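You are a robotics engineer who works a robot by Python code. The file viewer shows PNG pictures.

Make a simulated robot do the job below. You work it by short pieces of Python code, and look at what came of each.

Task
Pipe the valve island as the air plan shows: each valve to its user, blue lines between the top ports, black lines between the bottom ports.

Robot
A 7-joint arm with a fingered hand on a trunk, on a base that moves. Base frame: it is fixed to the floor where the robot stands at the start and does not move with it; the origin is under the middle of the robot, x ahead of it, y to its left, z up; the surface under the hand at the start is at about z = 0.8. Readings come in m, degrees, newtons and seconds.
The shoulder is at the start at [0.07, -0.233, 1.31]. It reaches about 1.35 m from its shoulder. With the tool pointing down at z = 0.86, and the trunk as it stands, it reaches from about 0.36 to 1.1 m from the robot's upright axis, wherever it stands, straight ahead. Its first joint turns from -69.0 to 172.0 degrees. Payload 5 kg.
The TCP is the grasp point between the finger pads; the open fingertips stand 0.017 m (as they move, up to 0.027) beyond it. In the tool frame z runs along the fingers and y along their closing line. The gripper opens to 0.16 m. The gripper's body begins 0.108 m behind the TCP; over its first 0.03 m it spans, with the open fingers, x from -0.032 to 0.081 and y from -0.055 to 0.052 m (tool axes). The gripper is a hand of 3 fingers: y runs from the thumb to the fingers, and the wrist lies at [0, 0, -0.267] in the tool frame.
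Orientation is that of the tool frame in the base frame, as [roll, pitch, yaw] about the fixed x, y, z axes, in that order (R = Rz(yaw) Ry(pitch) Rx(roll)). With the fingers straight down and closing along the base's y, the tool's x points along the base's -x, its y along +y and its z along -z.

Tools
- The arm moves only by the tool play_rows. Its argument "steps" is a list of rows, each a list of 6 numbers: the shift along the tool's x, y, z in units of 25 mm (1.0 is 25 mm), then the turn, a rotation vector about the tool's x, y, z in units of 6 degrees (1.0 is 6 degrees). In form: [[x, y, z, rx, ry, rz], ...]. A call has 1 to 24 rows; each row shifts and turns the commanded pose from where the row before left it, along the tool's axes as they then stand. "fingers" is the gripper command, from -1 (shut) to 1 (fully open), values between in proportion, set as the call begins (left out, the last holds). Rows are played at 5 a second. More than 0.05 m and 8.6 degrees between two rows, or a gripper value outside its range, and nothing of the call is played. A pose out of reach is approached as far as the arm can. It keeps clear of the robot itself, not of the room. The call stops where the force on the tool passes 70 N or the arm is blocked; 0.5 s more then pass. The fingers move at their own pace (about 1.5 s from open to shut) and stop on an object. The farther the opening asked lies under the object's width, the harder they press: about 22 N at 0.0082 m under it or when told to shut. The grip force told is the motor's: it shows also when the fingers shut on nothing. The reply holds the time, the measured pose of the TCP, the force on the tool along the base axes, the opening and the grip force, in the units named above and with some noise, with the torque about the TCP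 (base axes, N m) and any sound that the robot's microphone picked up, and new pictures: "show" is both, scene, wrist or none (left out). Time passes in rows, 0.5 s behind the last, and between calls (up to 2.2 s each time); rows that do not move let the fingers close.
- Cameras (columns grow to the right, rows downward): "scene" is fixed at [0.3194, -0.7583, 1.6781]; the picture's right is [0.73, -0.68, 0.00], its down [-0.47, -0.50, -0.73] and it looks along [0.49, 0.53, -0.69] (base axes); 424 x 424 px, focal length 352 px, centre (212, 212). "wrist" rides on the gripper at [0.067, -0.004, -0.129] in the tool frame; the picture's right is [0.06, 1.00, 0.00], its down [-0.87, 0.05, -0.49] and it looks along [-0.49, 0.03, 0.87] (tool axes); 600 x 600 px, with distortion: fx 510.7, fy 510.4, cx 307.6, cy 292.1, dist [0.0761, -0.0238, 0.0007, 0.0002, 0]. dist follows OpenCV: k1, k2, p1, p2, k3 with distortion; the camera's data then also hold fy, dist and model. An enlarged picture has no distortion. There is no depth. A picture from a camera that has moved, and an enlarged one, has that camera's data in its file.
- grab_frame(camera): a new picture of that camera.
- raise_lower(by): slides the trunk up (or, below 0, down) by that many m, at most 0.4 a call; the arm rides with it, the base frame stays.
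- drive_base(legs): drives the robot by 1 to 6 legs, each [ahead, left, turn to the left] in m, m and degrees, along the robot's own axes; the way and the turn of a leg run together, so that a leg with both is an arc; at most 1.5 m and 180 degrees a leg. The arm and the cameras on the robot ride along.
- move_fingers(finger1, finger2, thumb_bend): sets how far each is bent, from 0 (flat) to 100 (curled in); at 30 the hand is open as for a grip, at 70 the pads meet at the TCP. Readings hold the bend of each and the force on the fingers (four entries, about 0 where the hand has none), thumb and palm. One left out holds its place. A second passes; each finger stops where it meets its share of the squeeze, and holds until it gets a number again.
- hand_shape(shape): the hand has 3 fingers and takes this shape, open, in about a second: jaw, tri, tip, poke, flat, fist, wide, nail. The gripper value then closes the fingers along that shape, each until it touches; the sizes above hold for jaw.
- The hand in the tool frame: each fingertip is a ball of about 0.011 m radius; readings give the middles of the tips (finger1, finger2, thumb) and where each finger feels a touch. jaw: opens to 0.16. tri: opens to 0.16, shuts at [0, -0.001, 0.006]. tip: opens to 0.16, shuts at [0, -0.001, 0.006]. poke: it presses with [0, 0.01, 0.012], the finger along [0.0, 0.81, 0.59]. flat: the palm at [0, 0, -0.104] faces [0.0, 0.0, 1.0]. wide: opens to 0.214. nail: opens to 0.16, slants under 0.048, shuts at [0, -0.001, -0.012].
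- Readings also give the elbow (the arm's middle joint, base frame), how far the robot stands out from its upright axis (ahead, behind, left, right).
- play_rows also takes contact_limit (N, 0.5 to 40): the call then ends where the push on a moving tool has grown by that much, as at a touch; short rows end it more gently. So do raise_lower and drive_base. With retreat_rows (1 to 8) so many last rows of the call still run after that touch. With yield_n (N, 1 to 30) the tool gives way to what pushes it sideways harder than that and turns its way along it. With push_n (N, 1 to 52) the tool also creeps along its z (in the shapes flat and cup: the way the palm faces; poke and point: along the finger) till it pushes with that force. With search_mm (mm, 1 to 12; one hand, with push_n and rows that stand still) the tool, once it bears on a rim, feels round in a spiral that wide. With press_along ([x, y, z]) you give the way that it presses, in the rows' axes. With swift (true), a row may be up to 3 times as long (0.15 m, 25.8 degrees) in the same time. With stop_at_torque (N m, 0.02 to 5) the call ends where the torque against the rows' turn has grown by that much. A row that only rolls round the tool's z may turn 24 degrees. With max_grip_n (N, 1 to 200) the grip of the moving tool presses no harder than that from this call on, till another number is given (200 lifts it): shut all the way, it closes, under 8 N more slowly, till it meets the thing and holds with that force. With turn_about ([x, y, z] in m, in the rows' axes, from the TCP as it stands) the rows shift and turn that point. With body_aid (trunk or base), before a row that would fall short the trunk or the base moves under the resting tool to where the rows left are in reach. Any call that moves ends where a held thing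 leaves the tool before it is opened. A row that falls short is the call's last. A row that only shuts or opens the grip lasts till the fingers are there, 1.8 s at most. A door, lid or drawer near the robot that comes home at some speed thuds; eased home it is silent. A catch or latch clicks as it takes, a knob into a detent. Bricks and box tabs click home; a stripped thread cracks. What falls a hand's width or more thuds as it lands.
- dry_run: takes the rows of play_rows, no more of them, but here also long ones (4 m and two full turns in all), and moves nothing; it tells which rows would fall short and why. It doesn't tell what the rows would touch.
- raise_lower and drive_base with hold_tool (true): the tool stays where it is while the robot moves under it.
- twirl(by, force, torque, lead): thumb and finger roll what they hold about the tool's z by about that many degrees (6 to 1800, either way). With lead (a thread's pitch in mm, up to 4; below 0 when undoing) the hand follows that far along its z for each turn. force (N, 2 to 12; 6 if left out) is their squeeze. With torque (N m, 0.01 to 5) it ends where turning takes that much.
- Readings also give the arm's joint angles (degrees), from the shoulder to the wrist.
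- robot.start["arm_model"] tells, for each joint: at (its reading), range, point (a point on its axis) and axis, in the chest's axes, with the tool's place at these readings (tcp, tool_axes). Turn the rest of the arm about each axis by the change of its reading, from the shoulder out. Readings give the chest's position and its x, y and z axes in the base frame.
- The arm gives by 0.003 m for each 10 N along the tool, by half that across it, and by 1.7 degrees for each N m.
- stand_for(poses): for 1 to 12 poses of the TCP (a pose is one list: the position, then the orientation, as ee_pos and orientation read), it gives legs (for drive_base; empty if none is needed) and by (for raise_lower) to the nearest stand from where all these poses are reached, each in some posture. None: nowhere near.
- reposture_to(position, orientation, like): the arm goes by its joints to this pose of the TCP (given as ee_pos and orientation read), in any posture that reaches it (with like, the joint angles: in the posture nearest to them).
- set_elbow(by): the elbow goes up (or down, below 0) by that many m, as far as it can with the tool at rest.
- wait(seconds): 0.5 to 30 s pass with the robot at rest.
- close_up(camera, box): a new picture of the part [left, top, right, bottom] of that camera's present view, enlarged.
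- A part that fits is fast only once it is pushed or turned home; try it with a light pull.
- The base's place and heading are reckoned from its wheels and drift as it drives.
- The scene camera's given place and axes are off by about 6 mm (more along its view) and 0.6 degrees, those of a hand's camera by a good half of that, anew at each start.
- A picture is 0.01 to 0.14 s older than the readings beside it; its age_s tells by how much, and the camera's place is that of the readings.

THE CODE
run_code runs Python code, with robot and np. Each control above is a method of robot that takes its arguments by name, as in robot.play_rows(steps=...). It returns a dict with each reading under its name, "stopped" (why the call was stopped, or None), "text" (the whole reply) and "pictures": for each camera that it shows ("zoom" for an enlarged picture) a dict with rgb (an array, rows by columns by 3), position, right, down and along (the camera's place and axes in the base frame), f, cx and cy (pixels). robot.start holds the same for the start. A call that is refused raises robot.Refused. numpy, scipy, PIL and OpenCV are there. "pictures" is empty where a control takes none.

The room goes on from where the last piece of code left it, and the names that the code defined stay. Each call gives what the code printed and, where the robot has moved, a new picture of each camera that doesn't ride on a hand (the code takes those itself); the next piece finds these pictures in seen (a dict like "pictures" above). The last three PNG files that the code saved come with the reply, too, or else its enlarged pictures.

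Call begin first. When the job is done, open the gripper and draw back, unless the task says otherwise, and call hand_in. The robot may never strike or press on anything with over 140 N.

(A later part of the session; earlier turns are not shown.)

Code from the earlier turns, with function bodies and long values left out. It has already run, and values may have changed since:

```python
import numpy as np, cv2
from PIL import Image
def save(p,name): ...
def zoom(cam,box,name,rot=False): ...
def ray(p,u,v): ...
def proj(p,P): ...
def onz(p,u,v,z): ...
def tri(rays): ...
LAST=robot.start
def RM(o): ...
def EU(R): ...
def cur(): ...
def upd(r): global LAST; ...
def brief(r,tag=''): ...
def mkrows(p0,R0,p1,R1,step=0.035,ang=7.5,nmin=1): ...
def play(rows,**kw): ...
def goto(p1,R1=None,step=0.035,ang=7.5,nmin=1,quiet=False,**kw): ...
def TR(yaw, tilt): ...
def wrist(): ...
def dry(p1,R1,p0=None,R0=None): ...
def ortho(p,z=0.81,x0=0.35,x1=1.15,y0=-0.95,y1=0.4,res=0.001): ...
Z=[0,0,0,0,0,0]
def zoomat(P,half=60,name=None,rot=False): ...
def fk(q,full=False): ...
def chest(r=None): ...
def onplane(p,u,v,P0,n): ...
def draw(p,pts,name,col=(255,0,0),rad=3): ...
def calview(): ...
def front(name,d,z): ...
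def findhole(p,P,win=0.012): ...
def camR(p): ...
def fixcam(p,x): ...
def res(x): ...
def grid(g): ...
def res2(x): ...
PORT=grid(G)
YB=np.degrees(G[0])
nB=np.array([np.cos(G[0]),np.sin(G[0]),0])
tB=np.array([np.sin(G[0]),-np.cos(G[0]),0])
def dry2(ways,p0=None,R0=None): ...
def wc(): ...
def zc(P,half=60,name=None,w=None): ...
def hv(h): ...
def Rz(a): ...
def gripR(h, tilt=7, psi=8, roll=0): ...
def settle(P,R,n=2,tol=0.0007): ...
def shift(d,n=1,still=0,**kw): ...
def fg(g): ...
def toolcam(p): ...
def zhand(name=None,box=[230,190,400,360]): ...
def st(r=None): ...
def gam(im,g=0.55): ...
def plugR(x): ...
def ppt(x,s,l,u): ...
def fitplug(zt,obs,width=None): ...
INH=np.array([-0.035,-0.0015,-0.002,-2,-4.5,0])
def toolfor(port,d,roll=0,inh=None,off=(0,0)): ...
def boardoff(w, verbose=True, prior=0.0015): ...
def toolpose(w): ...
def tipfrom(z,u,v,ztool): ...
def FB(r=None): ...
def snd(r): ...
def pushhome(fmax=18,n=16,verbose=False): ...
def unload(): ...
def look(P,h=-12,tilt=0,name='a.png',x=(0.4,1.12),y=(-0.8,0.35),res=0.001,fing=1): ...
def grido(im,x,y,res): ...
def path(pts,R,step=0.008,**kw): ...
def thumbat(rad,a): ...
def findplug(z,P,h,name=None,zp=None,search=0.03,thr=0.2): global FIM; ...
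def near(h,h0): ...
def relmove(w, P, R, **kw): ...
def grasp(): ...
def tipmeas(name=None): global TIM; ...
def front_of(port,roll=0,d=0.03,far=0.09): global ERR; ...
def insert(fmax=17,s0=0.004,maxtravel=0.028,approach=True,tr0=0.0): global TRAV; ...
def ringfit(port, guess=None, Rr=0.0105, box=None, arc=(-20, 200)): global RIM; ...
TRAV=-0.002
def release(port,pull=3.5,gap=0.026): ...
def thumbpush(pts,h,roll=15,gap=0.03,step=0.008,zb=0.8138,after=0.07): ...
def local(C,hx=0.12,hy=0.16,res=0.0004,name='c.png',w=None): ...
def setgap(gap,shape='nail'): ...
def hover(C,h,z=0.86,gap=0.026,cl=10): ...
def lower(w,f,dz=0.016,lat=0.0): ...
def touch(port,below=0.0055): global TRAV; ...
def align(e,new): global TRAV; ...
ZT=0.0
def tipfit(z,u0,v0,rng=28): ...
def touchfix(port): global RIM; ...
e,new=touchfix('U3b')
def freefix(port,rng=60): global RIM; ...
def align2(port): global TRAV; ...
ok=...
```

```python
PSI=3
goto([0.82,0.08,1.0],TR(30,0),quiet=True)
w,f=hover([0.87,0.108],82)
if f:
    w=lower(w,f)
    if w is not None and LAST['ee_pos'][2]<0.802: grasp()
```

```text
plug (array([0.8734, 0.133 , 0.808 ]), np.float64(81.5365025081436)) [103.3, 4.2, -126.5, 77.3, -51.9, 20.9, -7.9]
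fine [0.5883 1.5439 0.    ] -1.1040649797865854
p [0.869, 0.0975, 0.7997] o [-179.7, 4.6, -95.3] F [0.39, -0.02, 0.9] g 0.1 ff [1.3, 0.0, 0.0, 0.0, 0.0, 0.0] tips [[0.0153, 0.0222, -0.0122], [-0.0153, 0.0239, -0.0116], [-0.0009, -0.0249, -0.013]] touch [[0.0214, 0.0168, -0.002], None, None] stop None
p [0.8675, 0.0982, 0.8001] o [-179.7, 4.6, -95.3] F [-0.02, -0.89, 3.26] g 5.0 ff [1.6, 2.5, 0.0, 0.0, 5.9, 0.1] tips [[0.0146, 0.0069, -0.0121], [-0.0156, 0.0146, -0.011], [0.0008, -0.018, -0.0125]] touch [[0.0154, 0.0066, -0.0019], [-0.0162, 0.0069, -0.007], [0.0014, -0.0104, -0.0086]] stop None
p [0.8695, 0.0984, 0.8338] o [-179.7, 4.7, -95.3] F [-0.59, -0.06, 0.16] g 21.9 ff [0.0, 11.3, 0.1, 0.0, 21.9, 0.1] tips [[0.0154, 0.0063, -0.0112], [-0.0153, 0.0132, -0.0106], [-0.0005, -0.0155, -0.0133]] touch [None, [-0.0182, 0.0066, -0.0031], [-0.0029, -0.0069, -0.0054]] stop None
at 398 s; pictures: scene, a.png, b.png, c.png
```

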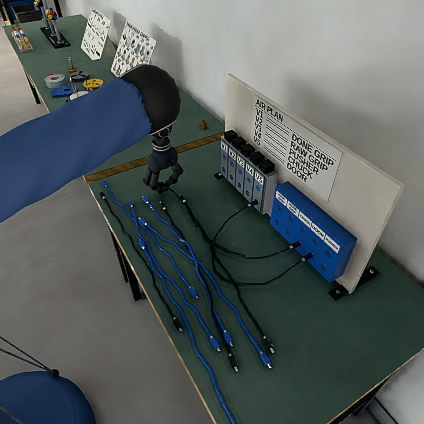

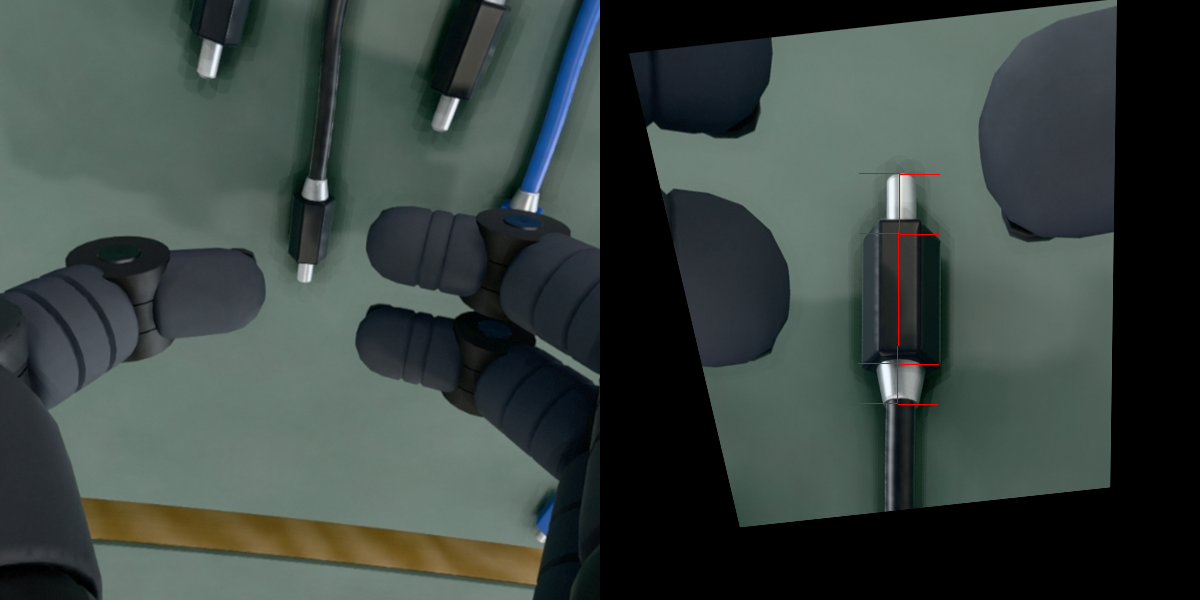

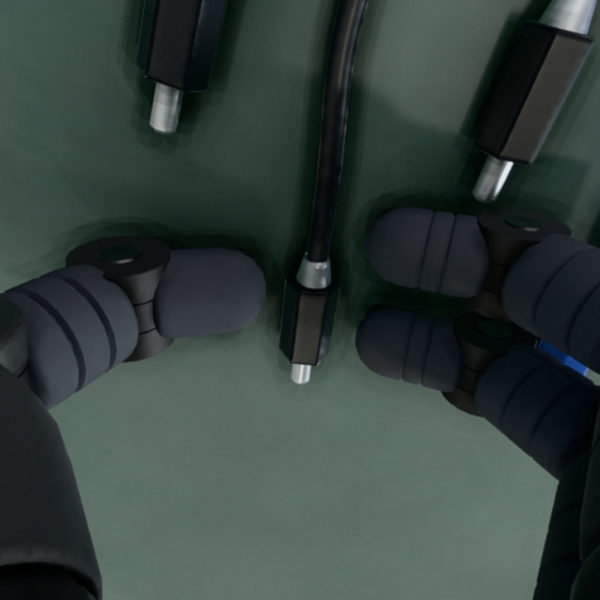

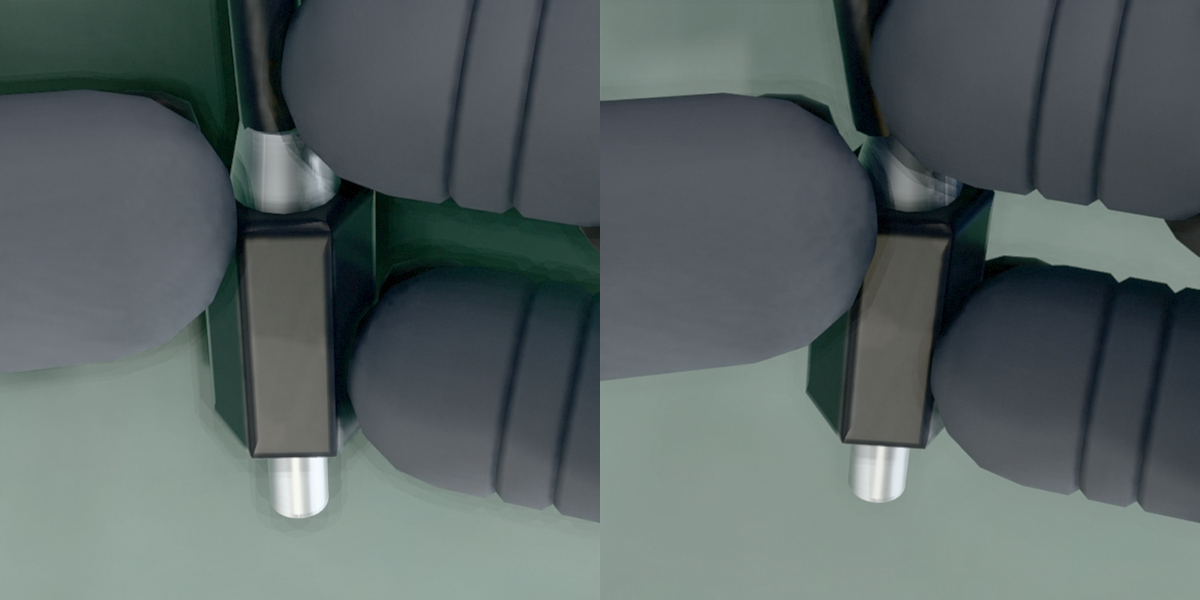

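```python
def touch(port,below=0.0055):
    r=shift(ERR-nB*0.006-np.array([0,0,below]),4,3,contact_limit=6); F0=FB()
    if r['stopped']: print('stopped on approach',r['stopped'],F0); save(wrist(),'a.png'); return None
    tr=-0.006; log=[]
    for i in range(12):
        r=shift(nB*0.001,1,3); tr+=0.001; log.append(round(float(F0[0]-FB()[0]),1))
        if F0[0]-FB()[0]>1.5:
            if r['grasp_force']<20:
                r=play([Z]*6); log.append('g%.0f'%r['grasp_force'])
                if F0[0]-FB()[0]<1.0: continue
            break
    else: print('no touch',log); return None
    print('touch at',round(tr,4),log,FB(),r['grasp_force'])
    e,new=touchfix(port); Image.fromarray(RIM).save('b.png')
    return e,new
def plugin(port,roll=0,rel=True):
    global ZT
    ZT=0.001; front_of(port,roll=roll)
    if ERR is None or np.linalg.norm(ERR-0.03*nB)>0.007: print('check view'); return False
    return plugin2(port,rel)
def plugin2(port,rel=True):
    t=touch(port)
    if t is None: return False
    if abs(t[1][2]-0.001)>0.005: print('odd tip depth'); return False
    timg=RIM.copy(); align(*t); play([Z]*2)
    if not align2(port): return False
    Image.fromarray(np.hstack([timg,RIM])).save('c.png')
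    ok=insert(approach=False); print('ok',ok)
    if ok and rel: release(port)
    return ok
INH[3]=-2
r=shift([0,0,0.035],2)
goto([0.90,0.02,0.875],gripR(45,5,3),step=0.02,ang=6,quiet=True)
goto([0.91,-0.07,0.88],gripR(5,5,3),step=0.02,ang=6,quiet=True)
plugin('V4b',-12)
```

```text
tip [-0.0377 -0.0009  0.001 ] width 102
tip [-0.0375 -0.0011  0.001 ] width 112
p [0.9669, -0.1529, 0.8718] o [-167.7, 3.9, 170.6] F [0.2, 0.37, 0.18] g 22.4 ff [0.1, 12.8, 0.0, 0.0, 23.7, 0.1] tips [[0.0146, 0.0066, -0.0103], [-0.0153, 0.0132, -0.0106], [-0.0005, -0.0155, -0.0133]] touch [None, [-0.0167, 0.0064, -0.0032], [-0.0031, -0.0067, -0.0063]] stop None
holes ['V3b', 'V4b'] off mm (in,right,up) [-1.0554  0.7722 -0.7563] res 0.06518732195331722
in,right,up [30.089  -0.0377 -1.6315]
[99.4, 10.6, -124.8, 62.7, -73.4, 13.5, 61.5]
touch at 0.0 [-0.2, -0.3, -0.0, -0.1, 0.0, 2.2] [-2.2536 -0.3382 -0.28  ] 22.0
ring off [ 0.4201 -0.7471 -1.3297] q 0.021 tipfit 2.42 -18 -21 tip now [-0.0379 -0.0022  0.0037] right,up -2.01 8.08
free: q 0.017 tipfit 2.56 -3 1 tip [-0.0379 -0.0025  0.0035] in,right,up [ 2.04 -0.05 -0.26]
-0.6/0.3(-0,-0) 0.9/0.1(-0,-1) 2.1/1.3(-0,-1) 3.3/2.7(0,-1) 4.3/5.0(1,-1) 5.8/5.1(0,0) 6.4/8.8(0,-1) 6.9/13.0(2,-1) 7.8/15.2(2,-1) 9.0/16.7(2,-1) 12.0/10.5(2,-0)* 13.3/11.2(1,-0) 13.2/18.0(2,-3) ['heard: snap']
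p [1.0105, -0.1605, 0.8721] o [-167.7, 3.7, 170.6] F [-18.03, 1.66, -2.73] g 21.8 ff [0.0, 12.4, 0.1, 0.1, 26.8, 0.0] tips [[0.0141, 0.0079, -0.0094], [-0.0153, 0.0136, -0.0096], [-0.0002, -0.0142, -0.0141]] touch [None, [-0.0181, 0.0055, -0.0022], [-0.0022, -0.0061, -0.0062]] stop None
ok True
pull [-4.1, -3.6, -0.5, 4.9] []
unloaded [-1.66   -0.1502  0.03  ]
open [-0.7079 -0.1017 -0.11  ] [0.0, 0.1, 0.1, 0.1, 0.0, 0.1]
at 442 s; pictures: scene, c.png, a.png, b.png
```

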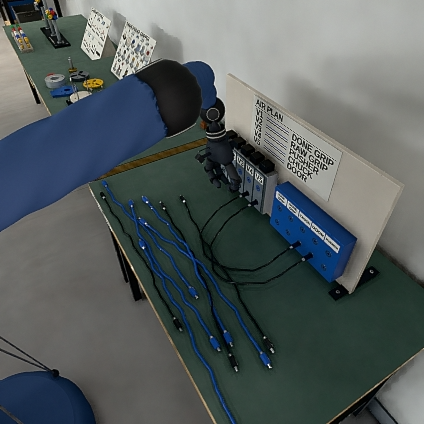

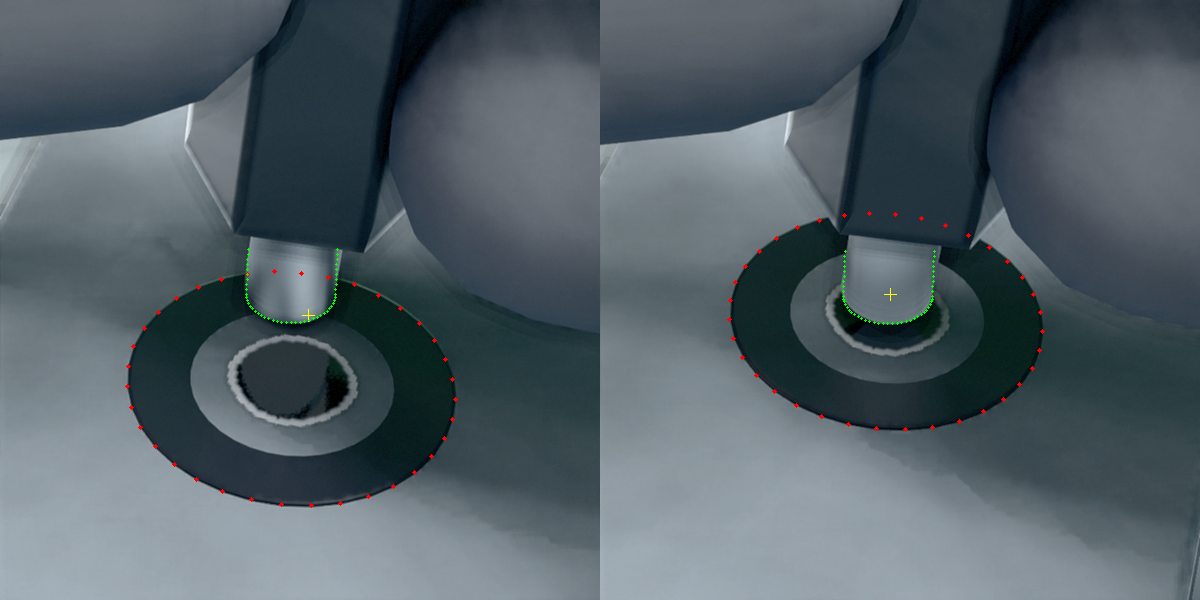

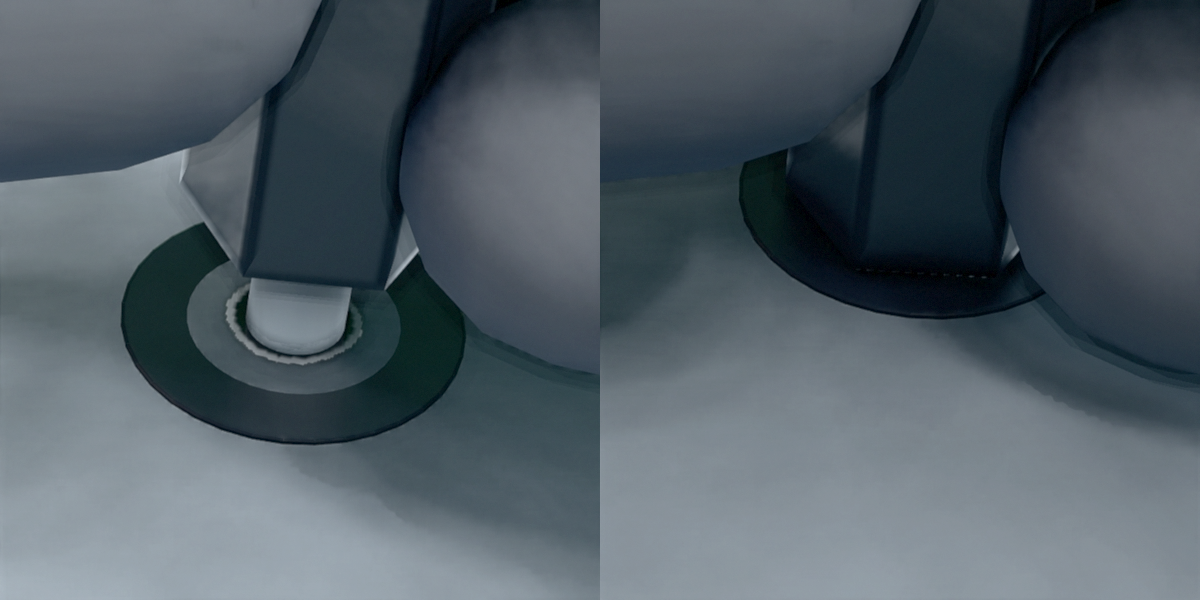

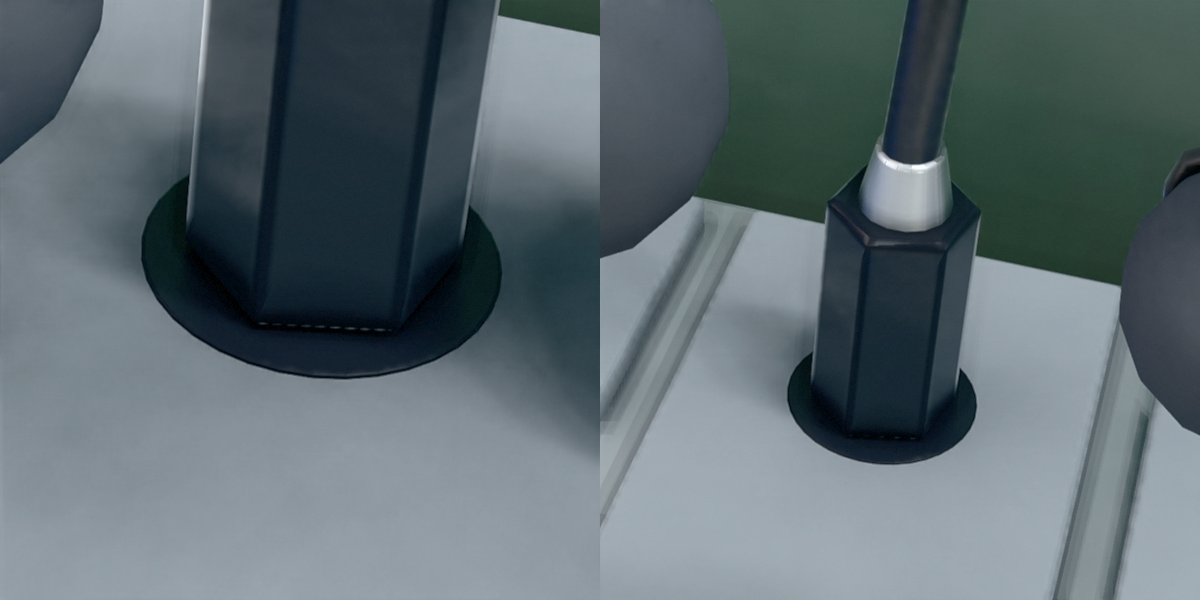

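```python
def insert(fmax=17,s0=0.004,maxtravel=0.030,approach=False):
    global TRAV
    ims=[]; sn=[]; ok=False; log=[]
    while TRAV<maxtravel-s0:
        F=FB(); lat=np.zeros(3)
        if TRAV>0.001 and np.hypot(F[1],F[2])>1.5: lat=np.clip(tB*F[1]*0.00012+np.array([0,0,F[2]*0.00012]),-0.0005,0.0005)
        r=shift(nB*0.0015+lat,1,2); TRAV+=0.0015; F=FB(); dep=TRAV+F[0]/4200
        s_=snd(r); sn+=s_; log.append('%.1f/%.1f(%.0f,%.0f)%s'%(dep*1000,-F[0],F[1],F[2],'*' if s_ else ''))
        if abs(TRAV-0.002)<0.00076: ims.append(zhand(None,[245,305,355,415])['rgb'])
        if r['stopped']: print(r['stopped']); break
        if -F[0]>7 and dep<0.0025: print('on the rim'); break
        if (-F[0]>fmax and sn) or -F[0]>26: ok=True; break
    ims.append(zhand(None,[245,305,355,415])['rgb'])
    print(' '.join(log),sn); st()
    Image.fromarray(gam(np.hstack(ims),0.7)).save('a.png')
    return ok and any('snap' in x for x in sn)
INH[3]=-2.5; INH[4]=-6.5
goto([0.86,-0.05,1.0],TR(-12,0),quiet=True)
w=look([0.8,0.0,1.05],-12,-8,None); local([0.85,0.0],0.17,0.22,0.0005,w=w)
```

```text
t 444.6 p [0.8004, 0.0007, 1.0521] o [179.8, -8.2, 168.1] F [0.0, 0.3, 0.3] gap 0.146 g 0.1 stop None
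at 445 s; pictures: scene, c.png
```

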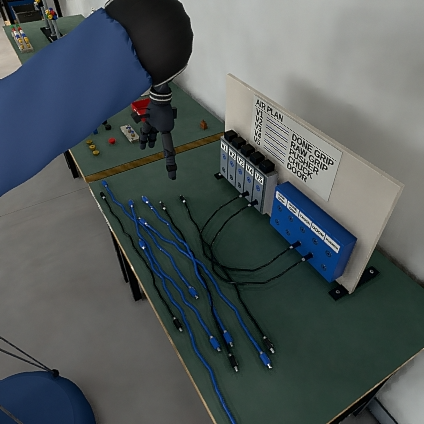

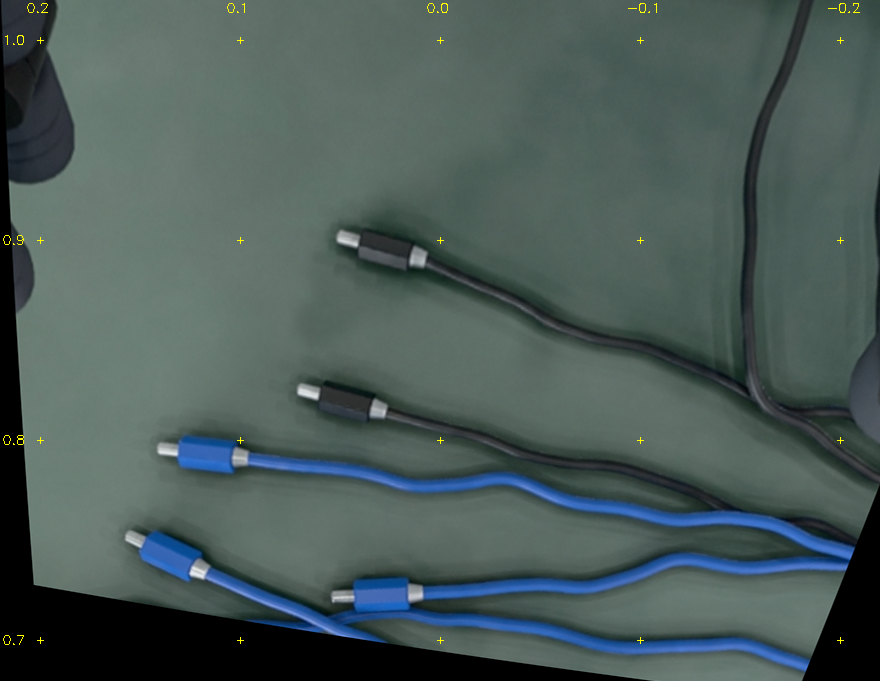

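```python
def pick(C,h,**kw):
    w,f=hover(C,h,**kw)
    if not f: print('no plug'); return False
    w=lower(w,f)
    if w is None or LAST['ee_pos'][2]>0.802: print('not down'); return False
    grasp(); r=LAST
    good=r['finger forces'][1]>1 and r['finger forces'][4]>2
    print('held',good); return good
if pick([0.895,0.027],74):
    Image.open('c.png').save('g.png')
    r=shift([0,0,0.035],2)
    goto([0.90,-0.02,0.875],gripR(35,5,3),step=0.02,ang=6,quiet=True)
    plugin('V3b',-12)
```

```text
plug (array([0.9015, 0.0528, 0.808 ]), np.float64(74.44685533139022)) [103.4, 10.0, -127.2, 78.7, -52.4, 19.1, -5.2]
fine [-0.5097 -0.2817  0.    ] -1.256677649836547
p [0.8918, 0.0171, 0.8] o [-179.9, 5.0, -102.5] F [0.26, 0.31, 2.41] g 0.1 ff [2.6, 0.0, 0.0, 0.0, 0.0, 0.1] tips [[0.0151, 0.0229, -0.0124], [-0.0152, 0.0243, -0.0108], [0.0, -0.0255, -0.0133]] touch [[0.021, 0.0164, -0.0025], None, None] stop None
p [0.892, 0.0168, 0.8] o [-179.8, 5.1, -102.5] F [-0.24, -0.03, 3.29] g 4.6 ff [0.9, 3.5, 0.0, 0.0, 6.5, 0.1] tips [[0.0148, 0.0073, -0.0121], [-0.015, 0.0142, -0.0114], [-0.0005, -0.0184, -0.0131]] touch [[0.017, 0.0052, -0.0013], [-0.0163, 0.0054, -0.0066], [0.0002, -0.009, -0.0076]] stop None
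p [0.8937, 0.0172, 0.8344] o [-179.8, 5.1, -102.5] F [-0.22, -0.18, 0.0] g 5.0 ff [0.1, 2.4, 0.1, 0.0, 4.8, 0.0] tips [[0.015, 0.0077, -0.0112], [-0.015, 0.0142, -0.0114], [-0.0005, -0.0184, -0.0131]] touch [None, [-0.017, 0.0065, -0.0057], [-0.0008, -0.0101, -0.0081]] stop None
held True
tip [-0.0407  0.0122  0.001 ] width 106
p [0.9743, -0.1131, 0.8732] o [-167.4, 5.5, 171.2] F [-0.12, -0.12, -0.5] g 5.3 ff [0.0, 2.5, 0.1, 0.1, 4.6, 0.0] tips [[0.015, 0.0077, -0.0112], [-0.015, 0.0142, -0.0114], [0.0004, -0.017, -0.0122]] touch [None, [-0.0174, 0.0067, -0.0059], [0.0006, -0.0091, -0.0082]] stop None
holes ['V2b', 'V3b'] off mm (in,right,up) [-1.2554  0.6448 -1.0945] res 0.08465063209126811
in,right,up [29.1095  0.9865 -0.6725]
[99.3, 7.3, -125.2, 61.3, -72.8, 13.1, 63.3]
touch at 0.002 [0.2, 0.1, 0.1, 0.3, 0.2, 0.2, 0.4, 2.1, 'g22'] [-2.5487 -0.0488 -0.6   ] 22.1
ring off [ 0.2582 -0.5776 -1.0506] q 0.015 tipfit 1.0 -18 28 tip now [-0.0399  0.0107 -0.0029] right,up -0.84 0.72
free: q 0.015 tipfit 2.24 1 31 tip [-0.0402  0.0107 -0.0055] in,right,up [ 1.63  0.58 -2.21]
free: q 0.016 tipfit 2.26 8 19 tip [-0.0404  0.0112 -0.0071] in,right,up [ 1.61  0.57 -2.22]
free: q 0.017 tipfit 2.33 -7 22 tip [-0.0405  0.0106 -0.009 ] in,right,up [ 1.15  0.52 -1.84]
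on the rim
0.0/1.3(-0,1) 0.8/4.2(1,0) 1.1/9.5(1,1) []
p [1.0038, -0.1211, 0.8611] o [-167.4, 5.4, 171.1] F [-9.49, 1.06, 0.52] g 22.1 ff [0.0, 11.0, 0.0, 0.1, 25.2, 0.0] tips [[0.0143, 0.0066, -0.0101], [-0.015, 0.0127, -0.011], [0.0002, -0.0155, -0.0127]] touch [None, [-0.0145, 0.005, -0.0038], [-0.0023, -0.007, -0.0059]] stop None
ok False
at 491 s; pictures: scene, b.png, c.png, a.png
```

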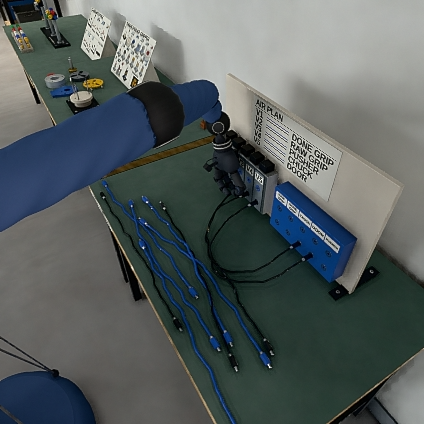

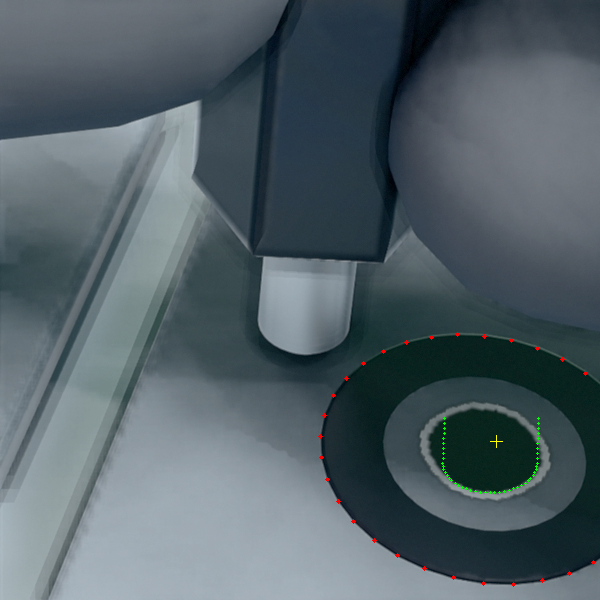

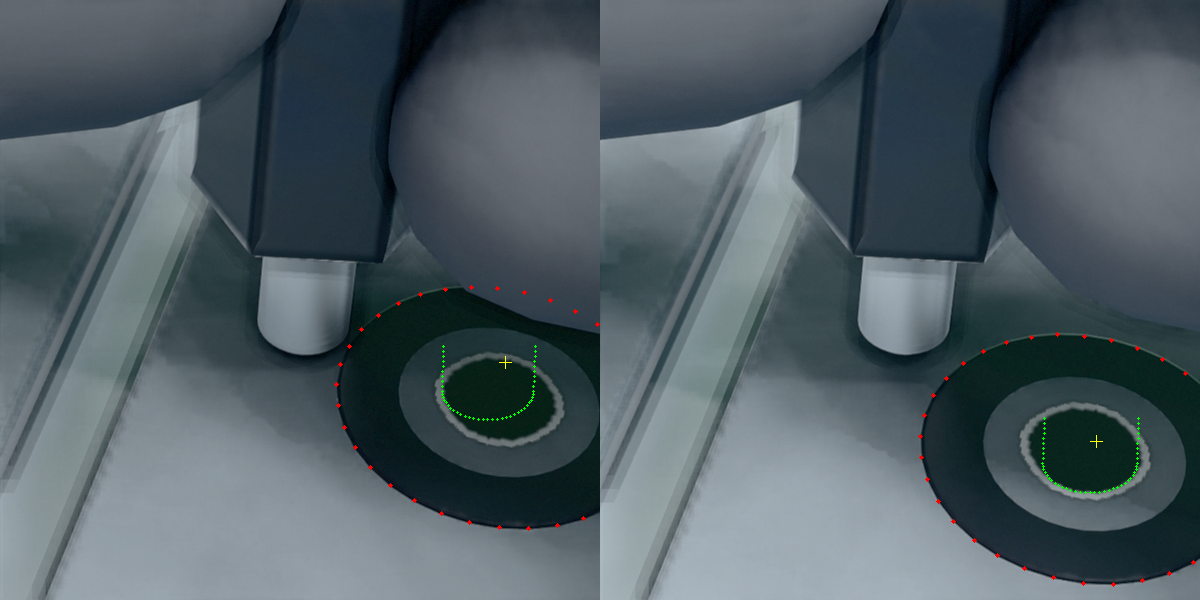

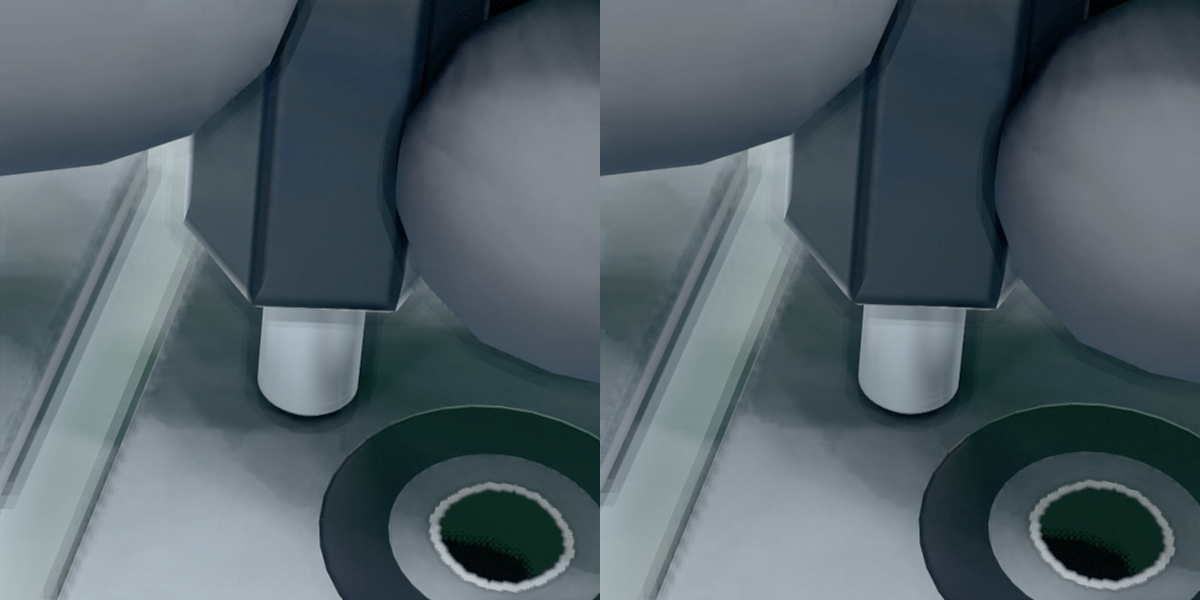

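```python
NOM=np.array([-0.038,-0.0015,0.001])
def tipmeas(name=None):
    global TIM
    z=zhand(None,[240,310,360,430]); u0,v0=proj(toolcam(z),NOM)[0]
    sc,u,v,wd,px,py=tipfit(z,u0,v0,45); TIM=gam(z['rgb'],0.7).copy()
    for x,y in zip(px,py): cv2.circle(TIM,(int(round(u+x)),int(round(v+y))),1,(0,255,0),-1)
    out=tipfrom(z,u,v,ZT); print('tip',out,round(sc,2)); return out if sc>1.7 else None
def align2(port):
    global TRAV
    for i in range(4):
        e=freefix(port,45)
        lat=e-nB*(e@nB)
        if np.linalg.norm(INH[:3]-NOM)>0.0065: print('odd tip'); Image.fromarray(RIM).save('b.png'); return False
        if np.linalg.norm(lat)<0.0006: break
        if np.linalg.norm(lat)>0.012: print('too far'); return False
        shift(lat,1,3)
    Image.fromarray(RIM).save('b.png'); TRAV=-(e@nB); return True
r=shift(-nB*0.0018,1,3); print(FB())
INH[:3]=NOM
e,new=touchfix('V3b'); Image.fromarray(RIM).save('c.png')
if np.linalg.norm(new-NOM)<0.005:
    align(e,new); play([Z]*2)
    if align2('V3b') and insert(): release('V3b')
```

```text
[-3.7678  0.6977  0.65  ]
ring off [-0.9448 -0.9993 -1.5565] q 0.009 tipfit 3.19 11 6 tip now [-0.0386 -0.0007  0.0012] right,up -13.63 8.6
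free: q 0.019 tipfit 2.78 -1 0 tip [-0.0386 -0.0008  0.0012] in,right,up [ 2.57  0.14 -1.1 ]
free: q 0.02 tipfit 2.86 0 1 tip [-0.0386 -0.0008  0.0011] in,right,up [2.19 0.19 0.09]
-1.0/1.3(-0,0) 0.5/1.3(0,0) 2.0/1.2(-0,1) 3.2/2.6(-0,0) 4.2/4.8(0,0) 5.7/4.5(1,1) 6.6/7.3(0,0) 7.4/10.0(-0,1) 7.7/15.0(0,2) 9.1/15.7(1,1) 10.1/17.5(0,1) 13.0/11.9(-0,1)* 13.0/18.0(-1,1) ['heard: snap']
p [1.0195, -0.1102, 0.8696] o [-167.5, 5.4, 171.2] F [-17.35, 5.06, 0.8] g 22.1 ff [0.0, 12.3, 0.0, 0.0, 25.1, 0.0] tips [[0.0143, 0.0066, -0.0101], [-0.015, 0.0127, -0.011], [0.0002, -0.0155, -0.0127]] touch [None, [-0.0172, 0.0047, -0.0039], [-0.0019, -0.0067, -0.0062]] stop None
pull [-4.2, -0.9, 1.0, 3.3, 6.2] []
unloaded [-0.1364 -0.0624 -1.06  ]
open [ 0.0459  0.164  -0.22  ] [0.0, 0.1, 0.1, 0.0, 0.0, 0.0]
at 517 s; pictures: scene, c.png, a.png, b.png
```

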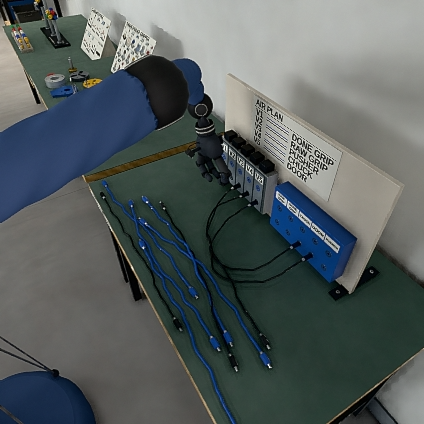

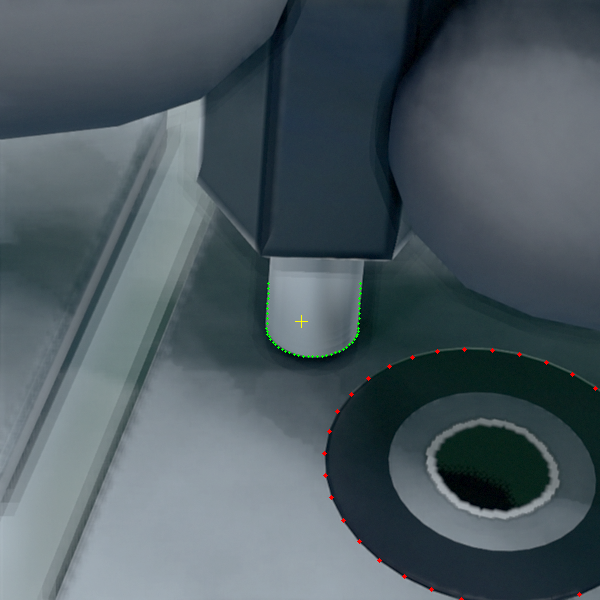

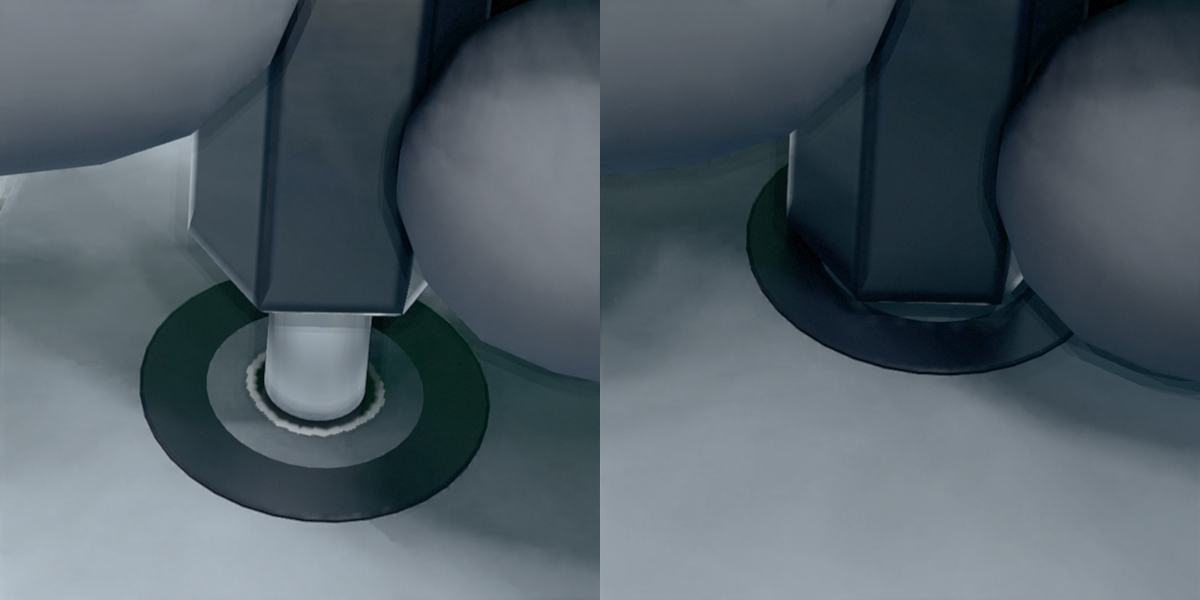

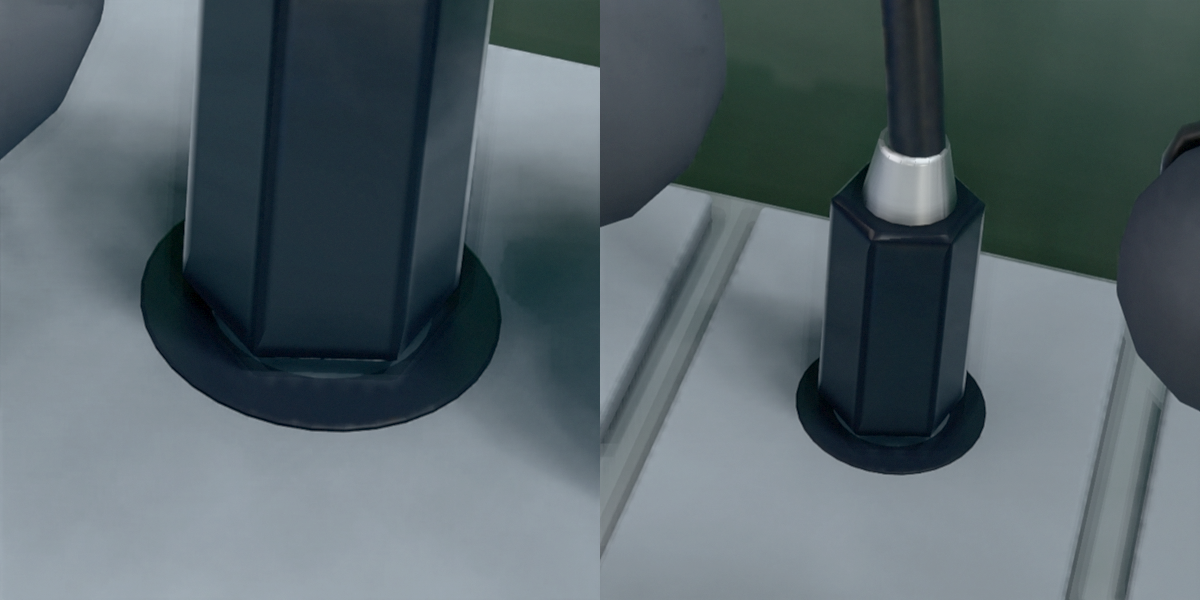

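```python
def repush(port,fmax=25):
    for i in range(16):
        r=shift(nB*0.001,1,2); print(round(float(-FB()[0]),1),end=' ')
        if -FB()[0]>fmax or r['stopped']: break
    print(snd(r),r['finger forces']); save(zhand(None,[245,295,355,405]),'a.png')
p,R=cur(); Pg=np.array([1.0195,-0.1102,0.8696])-nB*0.0005+R[:,2]*0.001
goto(Pg-R[:,2]*0.036-nB*0.006,R,step=0.02); goto(Pg,R,step=0.005,contact_limit=6)
r=play([Z]*9,fingers=-1); st()
repush('V3b'); release('V3b',pull=2)
```

```text
t 517.6 p [1.0115, -0.1009, 0.9055] o [-167.6, 5.4, 171.1] F [0.4, 0.3, -0.1] gap 0.0251 g 0.0 stop None
 t 519.6 p [1.0196, -0.1099, 0.8698] o [-167.5, 5.5, 171.1] F [1.3, -0.7, 0.4] gap 0.0251 g 0.1 stop None
p [1.0195, -0.1102, 0.8699] o [-167.5, 5.5, 171.0] F [-0.32, -0.35, 0.34] g 21.7 ff [0.0, 11.8, 0.0, 0.0, 20.4, 0.0] tips [[0.015, 0.0079, -0.012], [-0.0154, 0.0134, -0.0113], [-0.0003, -0.0149, -0.0127]] touch [None, [-0.0167, 0.0052, -0.003], [-0.005, -0.007, -0.0032]] stop None
1.1 5.5 6.6 8.4 12.9 15.7 18.6 21.7 25.0 28.2 [] [0.0, 16.1, 0.1, 0.0, 26.2, 0.1]
pull [-8.4, -4.4, -0.2, 2.5] []
unloaded [ 0.226  -1.1238  0.24  ]
open [-0.4772 -0.2645 -0.1   ] [0.0, 0.1, 0.1, 0.0, 0.1, 0.1]
at 539 s; pictures: scene, a.png, b.png
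```

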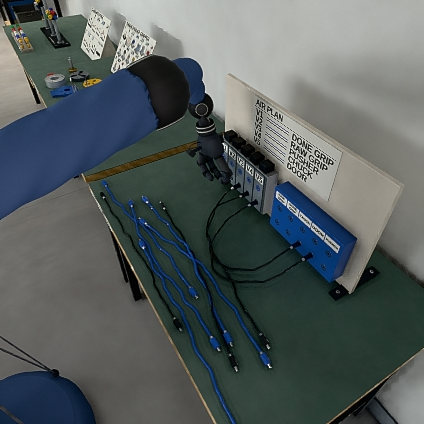

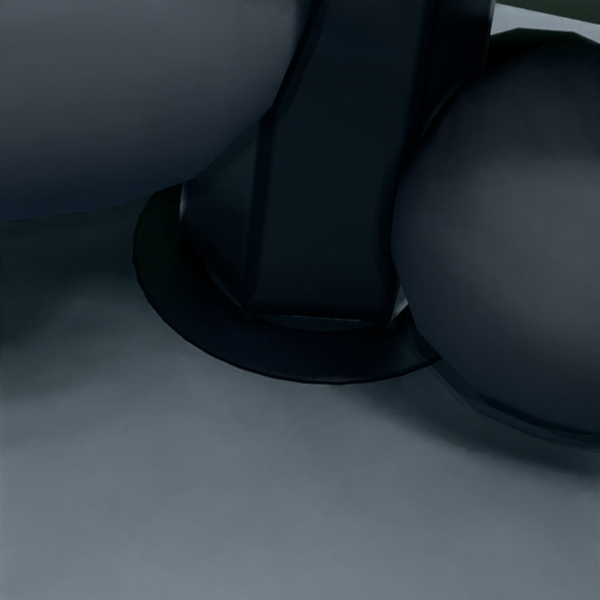

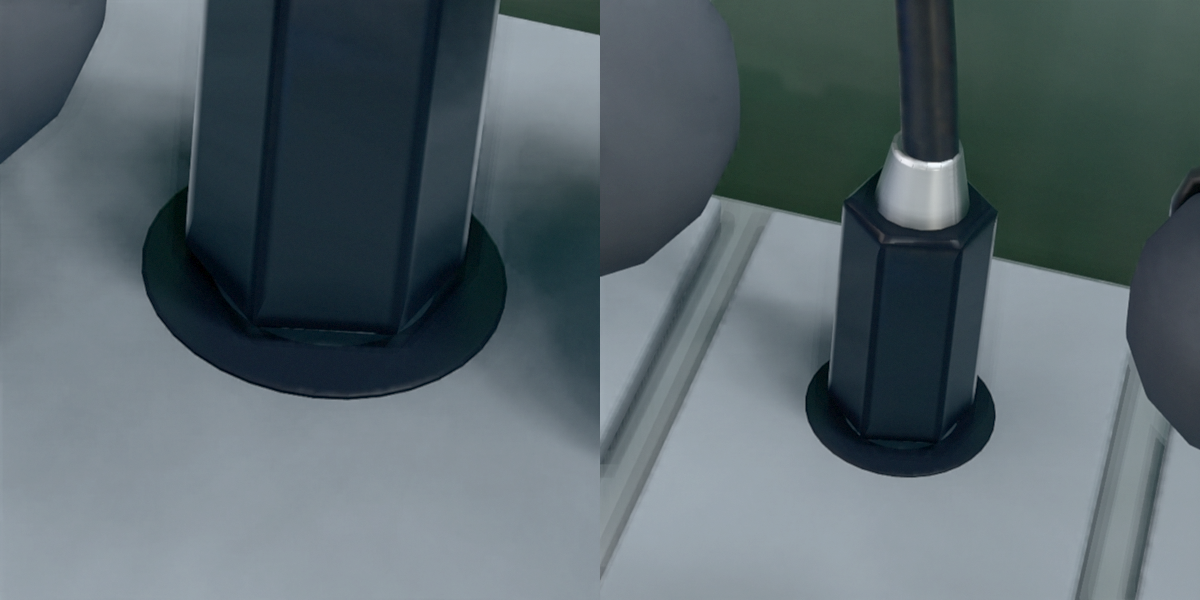

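```python
p,R=cur(); Pg2=Pg-nB*0.003
goto(Pg2-R[:,2]*0.036-nB*0.006,R,step=0.02); goto(Pg2,R,step=0.005,contact_limit=6); play([Z]*2); a0=zhand(None,[245,295,355,405])['rgb']
r=play([Z]*9,fingers=-1); st(); a1=zhand(None,[245,295,355,405])['rgb']
repush('V3b',26); a2=zhand(None,[245,295,355,405])['rgb']; Image.fromarray(gam(np.hstack([a0,a1,a2]),0.6)).save('a.png'); release('V3b',pull=1)
```

```text
t 540.5 p [1.0077, -0.0995, 0.9049] o [-167.6, 5.9, 171.3] F [0.5, -1.1, -0.3] gap 0.0266 g 0.0 stop None
 t 542.6 p [1.0146, -0.1112, 0.8681] o [-167.6, 5.9, 171.3] F [-0.2, -0.3, -0.8] gap 0.0266 g 0.0 stop None
p [1.0146, -0.111, 0.8684] o [-167.6, 6.0, 171.4] F [0.06, 0.47, 0.31] g 4.6 ff [0.0, 3.4, 0.0, 0.1, 3.7, 0.0] tips [[0.0138, 0.0101, -0.0119], [-0.0159, 0.0147, -0.011], [0.0005, -0.0149, -0.0125]] touch [None, [-0.0156, 0.0066, -0.0067], [-0.0039, -0.0076, -0.0083]] stop None
2.6 5.2 8.7 9.9 7.4 10.1 13.7 16.1 18.3 21.0 23.0 25.1 27.6 [] [0.1, 12.1, 0.0, 0.1, 26.7, 0.0]
pull [-11.2, -7.2, -2.8, -1.3, 3.2] []
unloaded [0.3604 0.4332 0.24  ]
open [0.0031 0.2961 0.12  ] [0.0, 0.0, 0.1, 0.0, 0.0, 0.1]
at 567 s; pictures: scene, a.png, b.png
```

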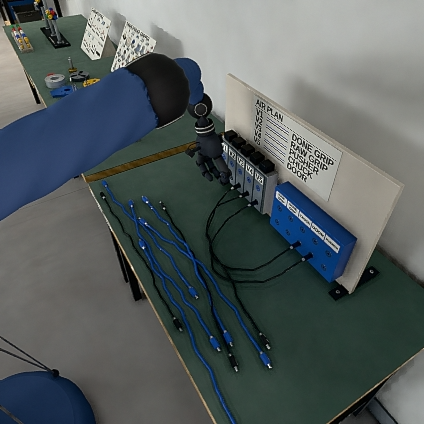

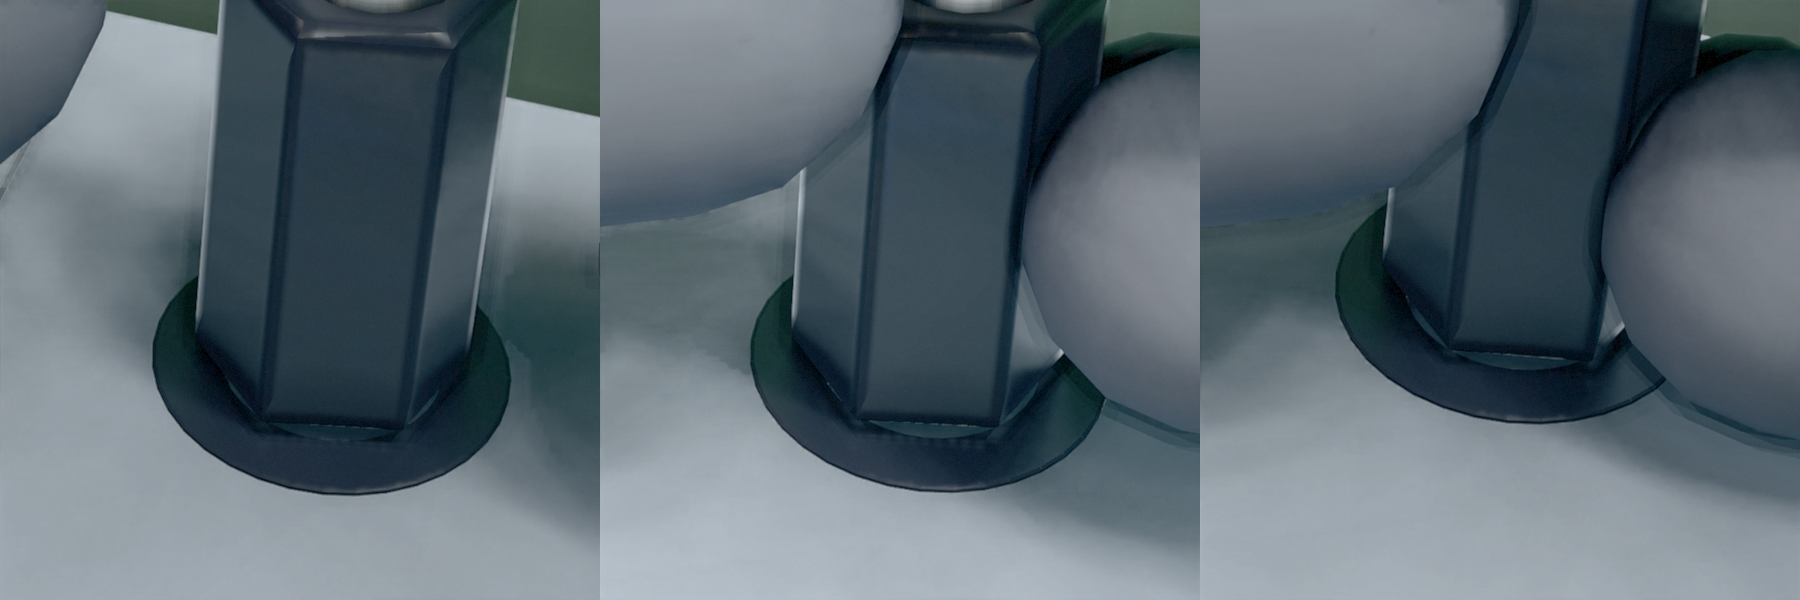

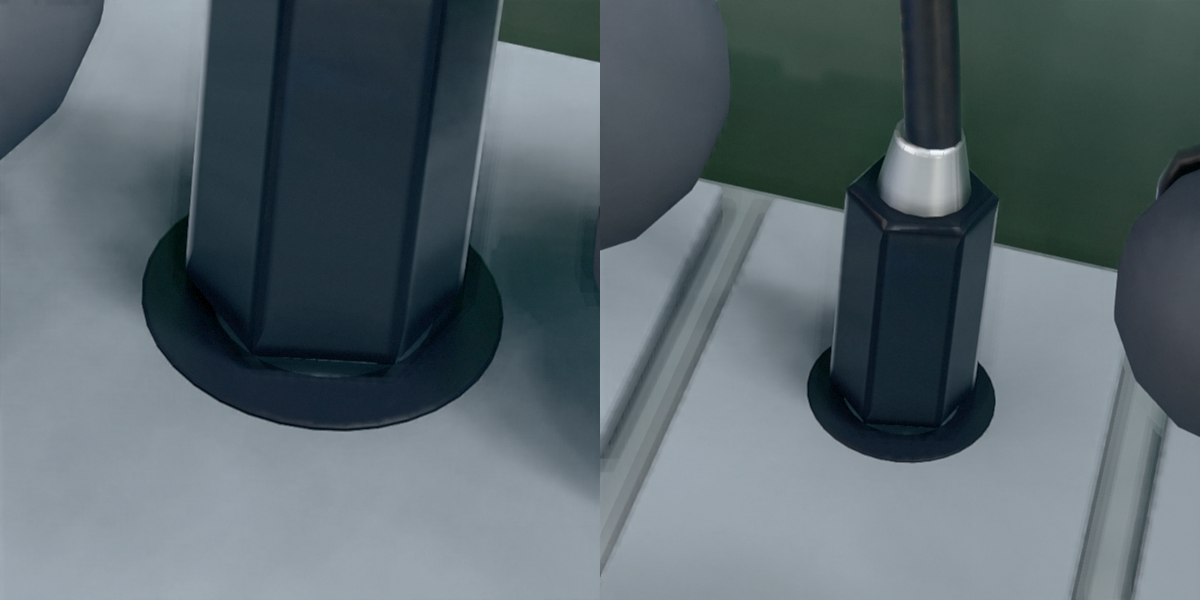

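```python
def protr(ports,name='a.png',w=None):
    w=w or wc(); d=boardoff(w,prior=0.002); d=np.zeros(3) if d is None else d; ims=[]
    for n in ports:
        z=zc(PORT[n]+d-nB*0.016,55,None,w)
        a=np.arange(0.008,-0.044,-0.0001); b=np.arange(-0.014,0.014,0.0001); A,B=np.meshgrid(a,b,indexing='ij')
        uv=proj(z,(PORT[n]+d+A[...,None]*nB+B[...,None]*tB).reshape(-1,3)).astype(np.float32)
        im=gam(cv2.remap(z['rgb'],uv[:,0].reshape(A.shape),uv[:,1].reshape(A.shape),cv2.INTER_LINEAR),0.55).copy()
        for s_ in (0,26,34): cv2.line(im,(0,80+s_*10),(45,80+s_*10),(255,0,0),1); cv2.line(im,(235,80+s_*10),(280,80+s_*10),(255,0,0),1)
        cv2.putText(im,n,(5,20),0,0.6,(255,255,0),1); ims.append(im)
    Image.fromarray(np.hstack(ims)).save(name); return w
P=PORT['V4b']-nB*0.075; P[2]=0.96
goto(P-nB*0.02,TR(YB,0),quiet=True); play([Z]*6,fingers=fg(0.13)); goto(P,TR(YB,-3)); play([Z]*3)
w=protr(['V3b','V4b','V5b']); save(w,'b.png')
```

```text
t 572.3 p [0.9588, -0.1489, 0.9591] o [179.9, -3.2, 167.4] F [-0.4, 0.3, -0.3] gap 0.1274 g 0.0 stop None
holes ['V2t', 'V3t', 'V4t', 'V5t'] off mm (in,right,up) [-0.4188  0.2536 -1.111 ] res 0.18265686719183805
at 573 s; pictures: scene, a.png, b.png
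```

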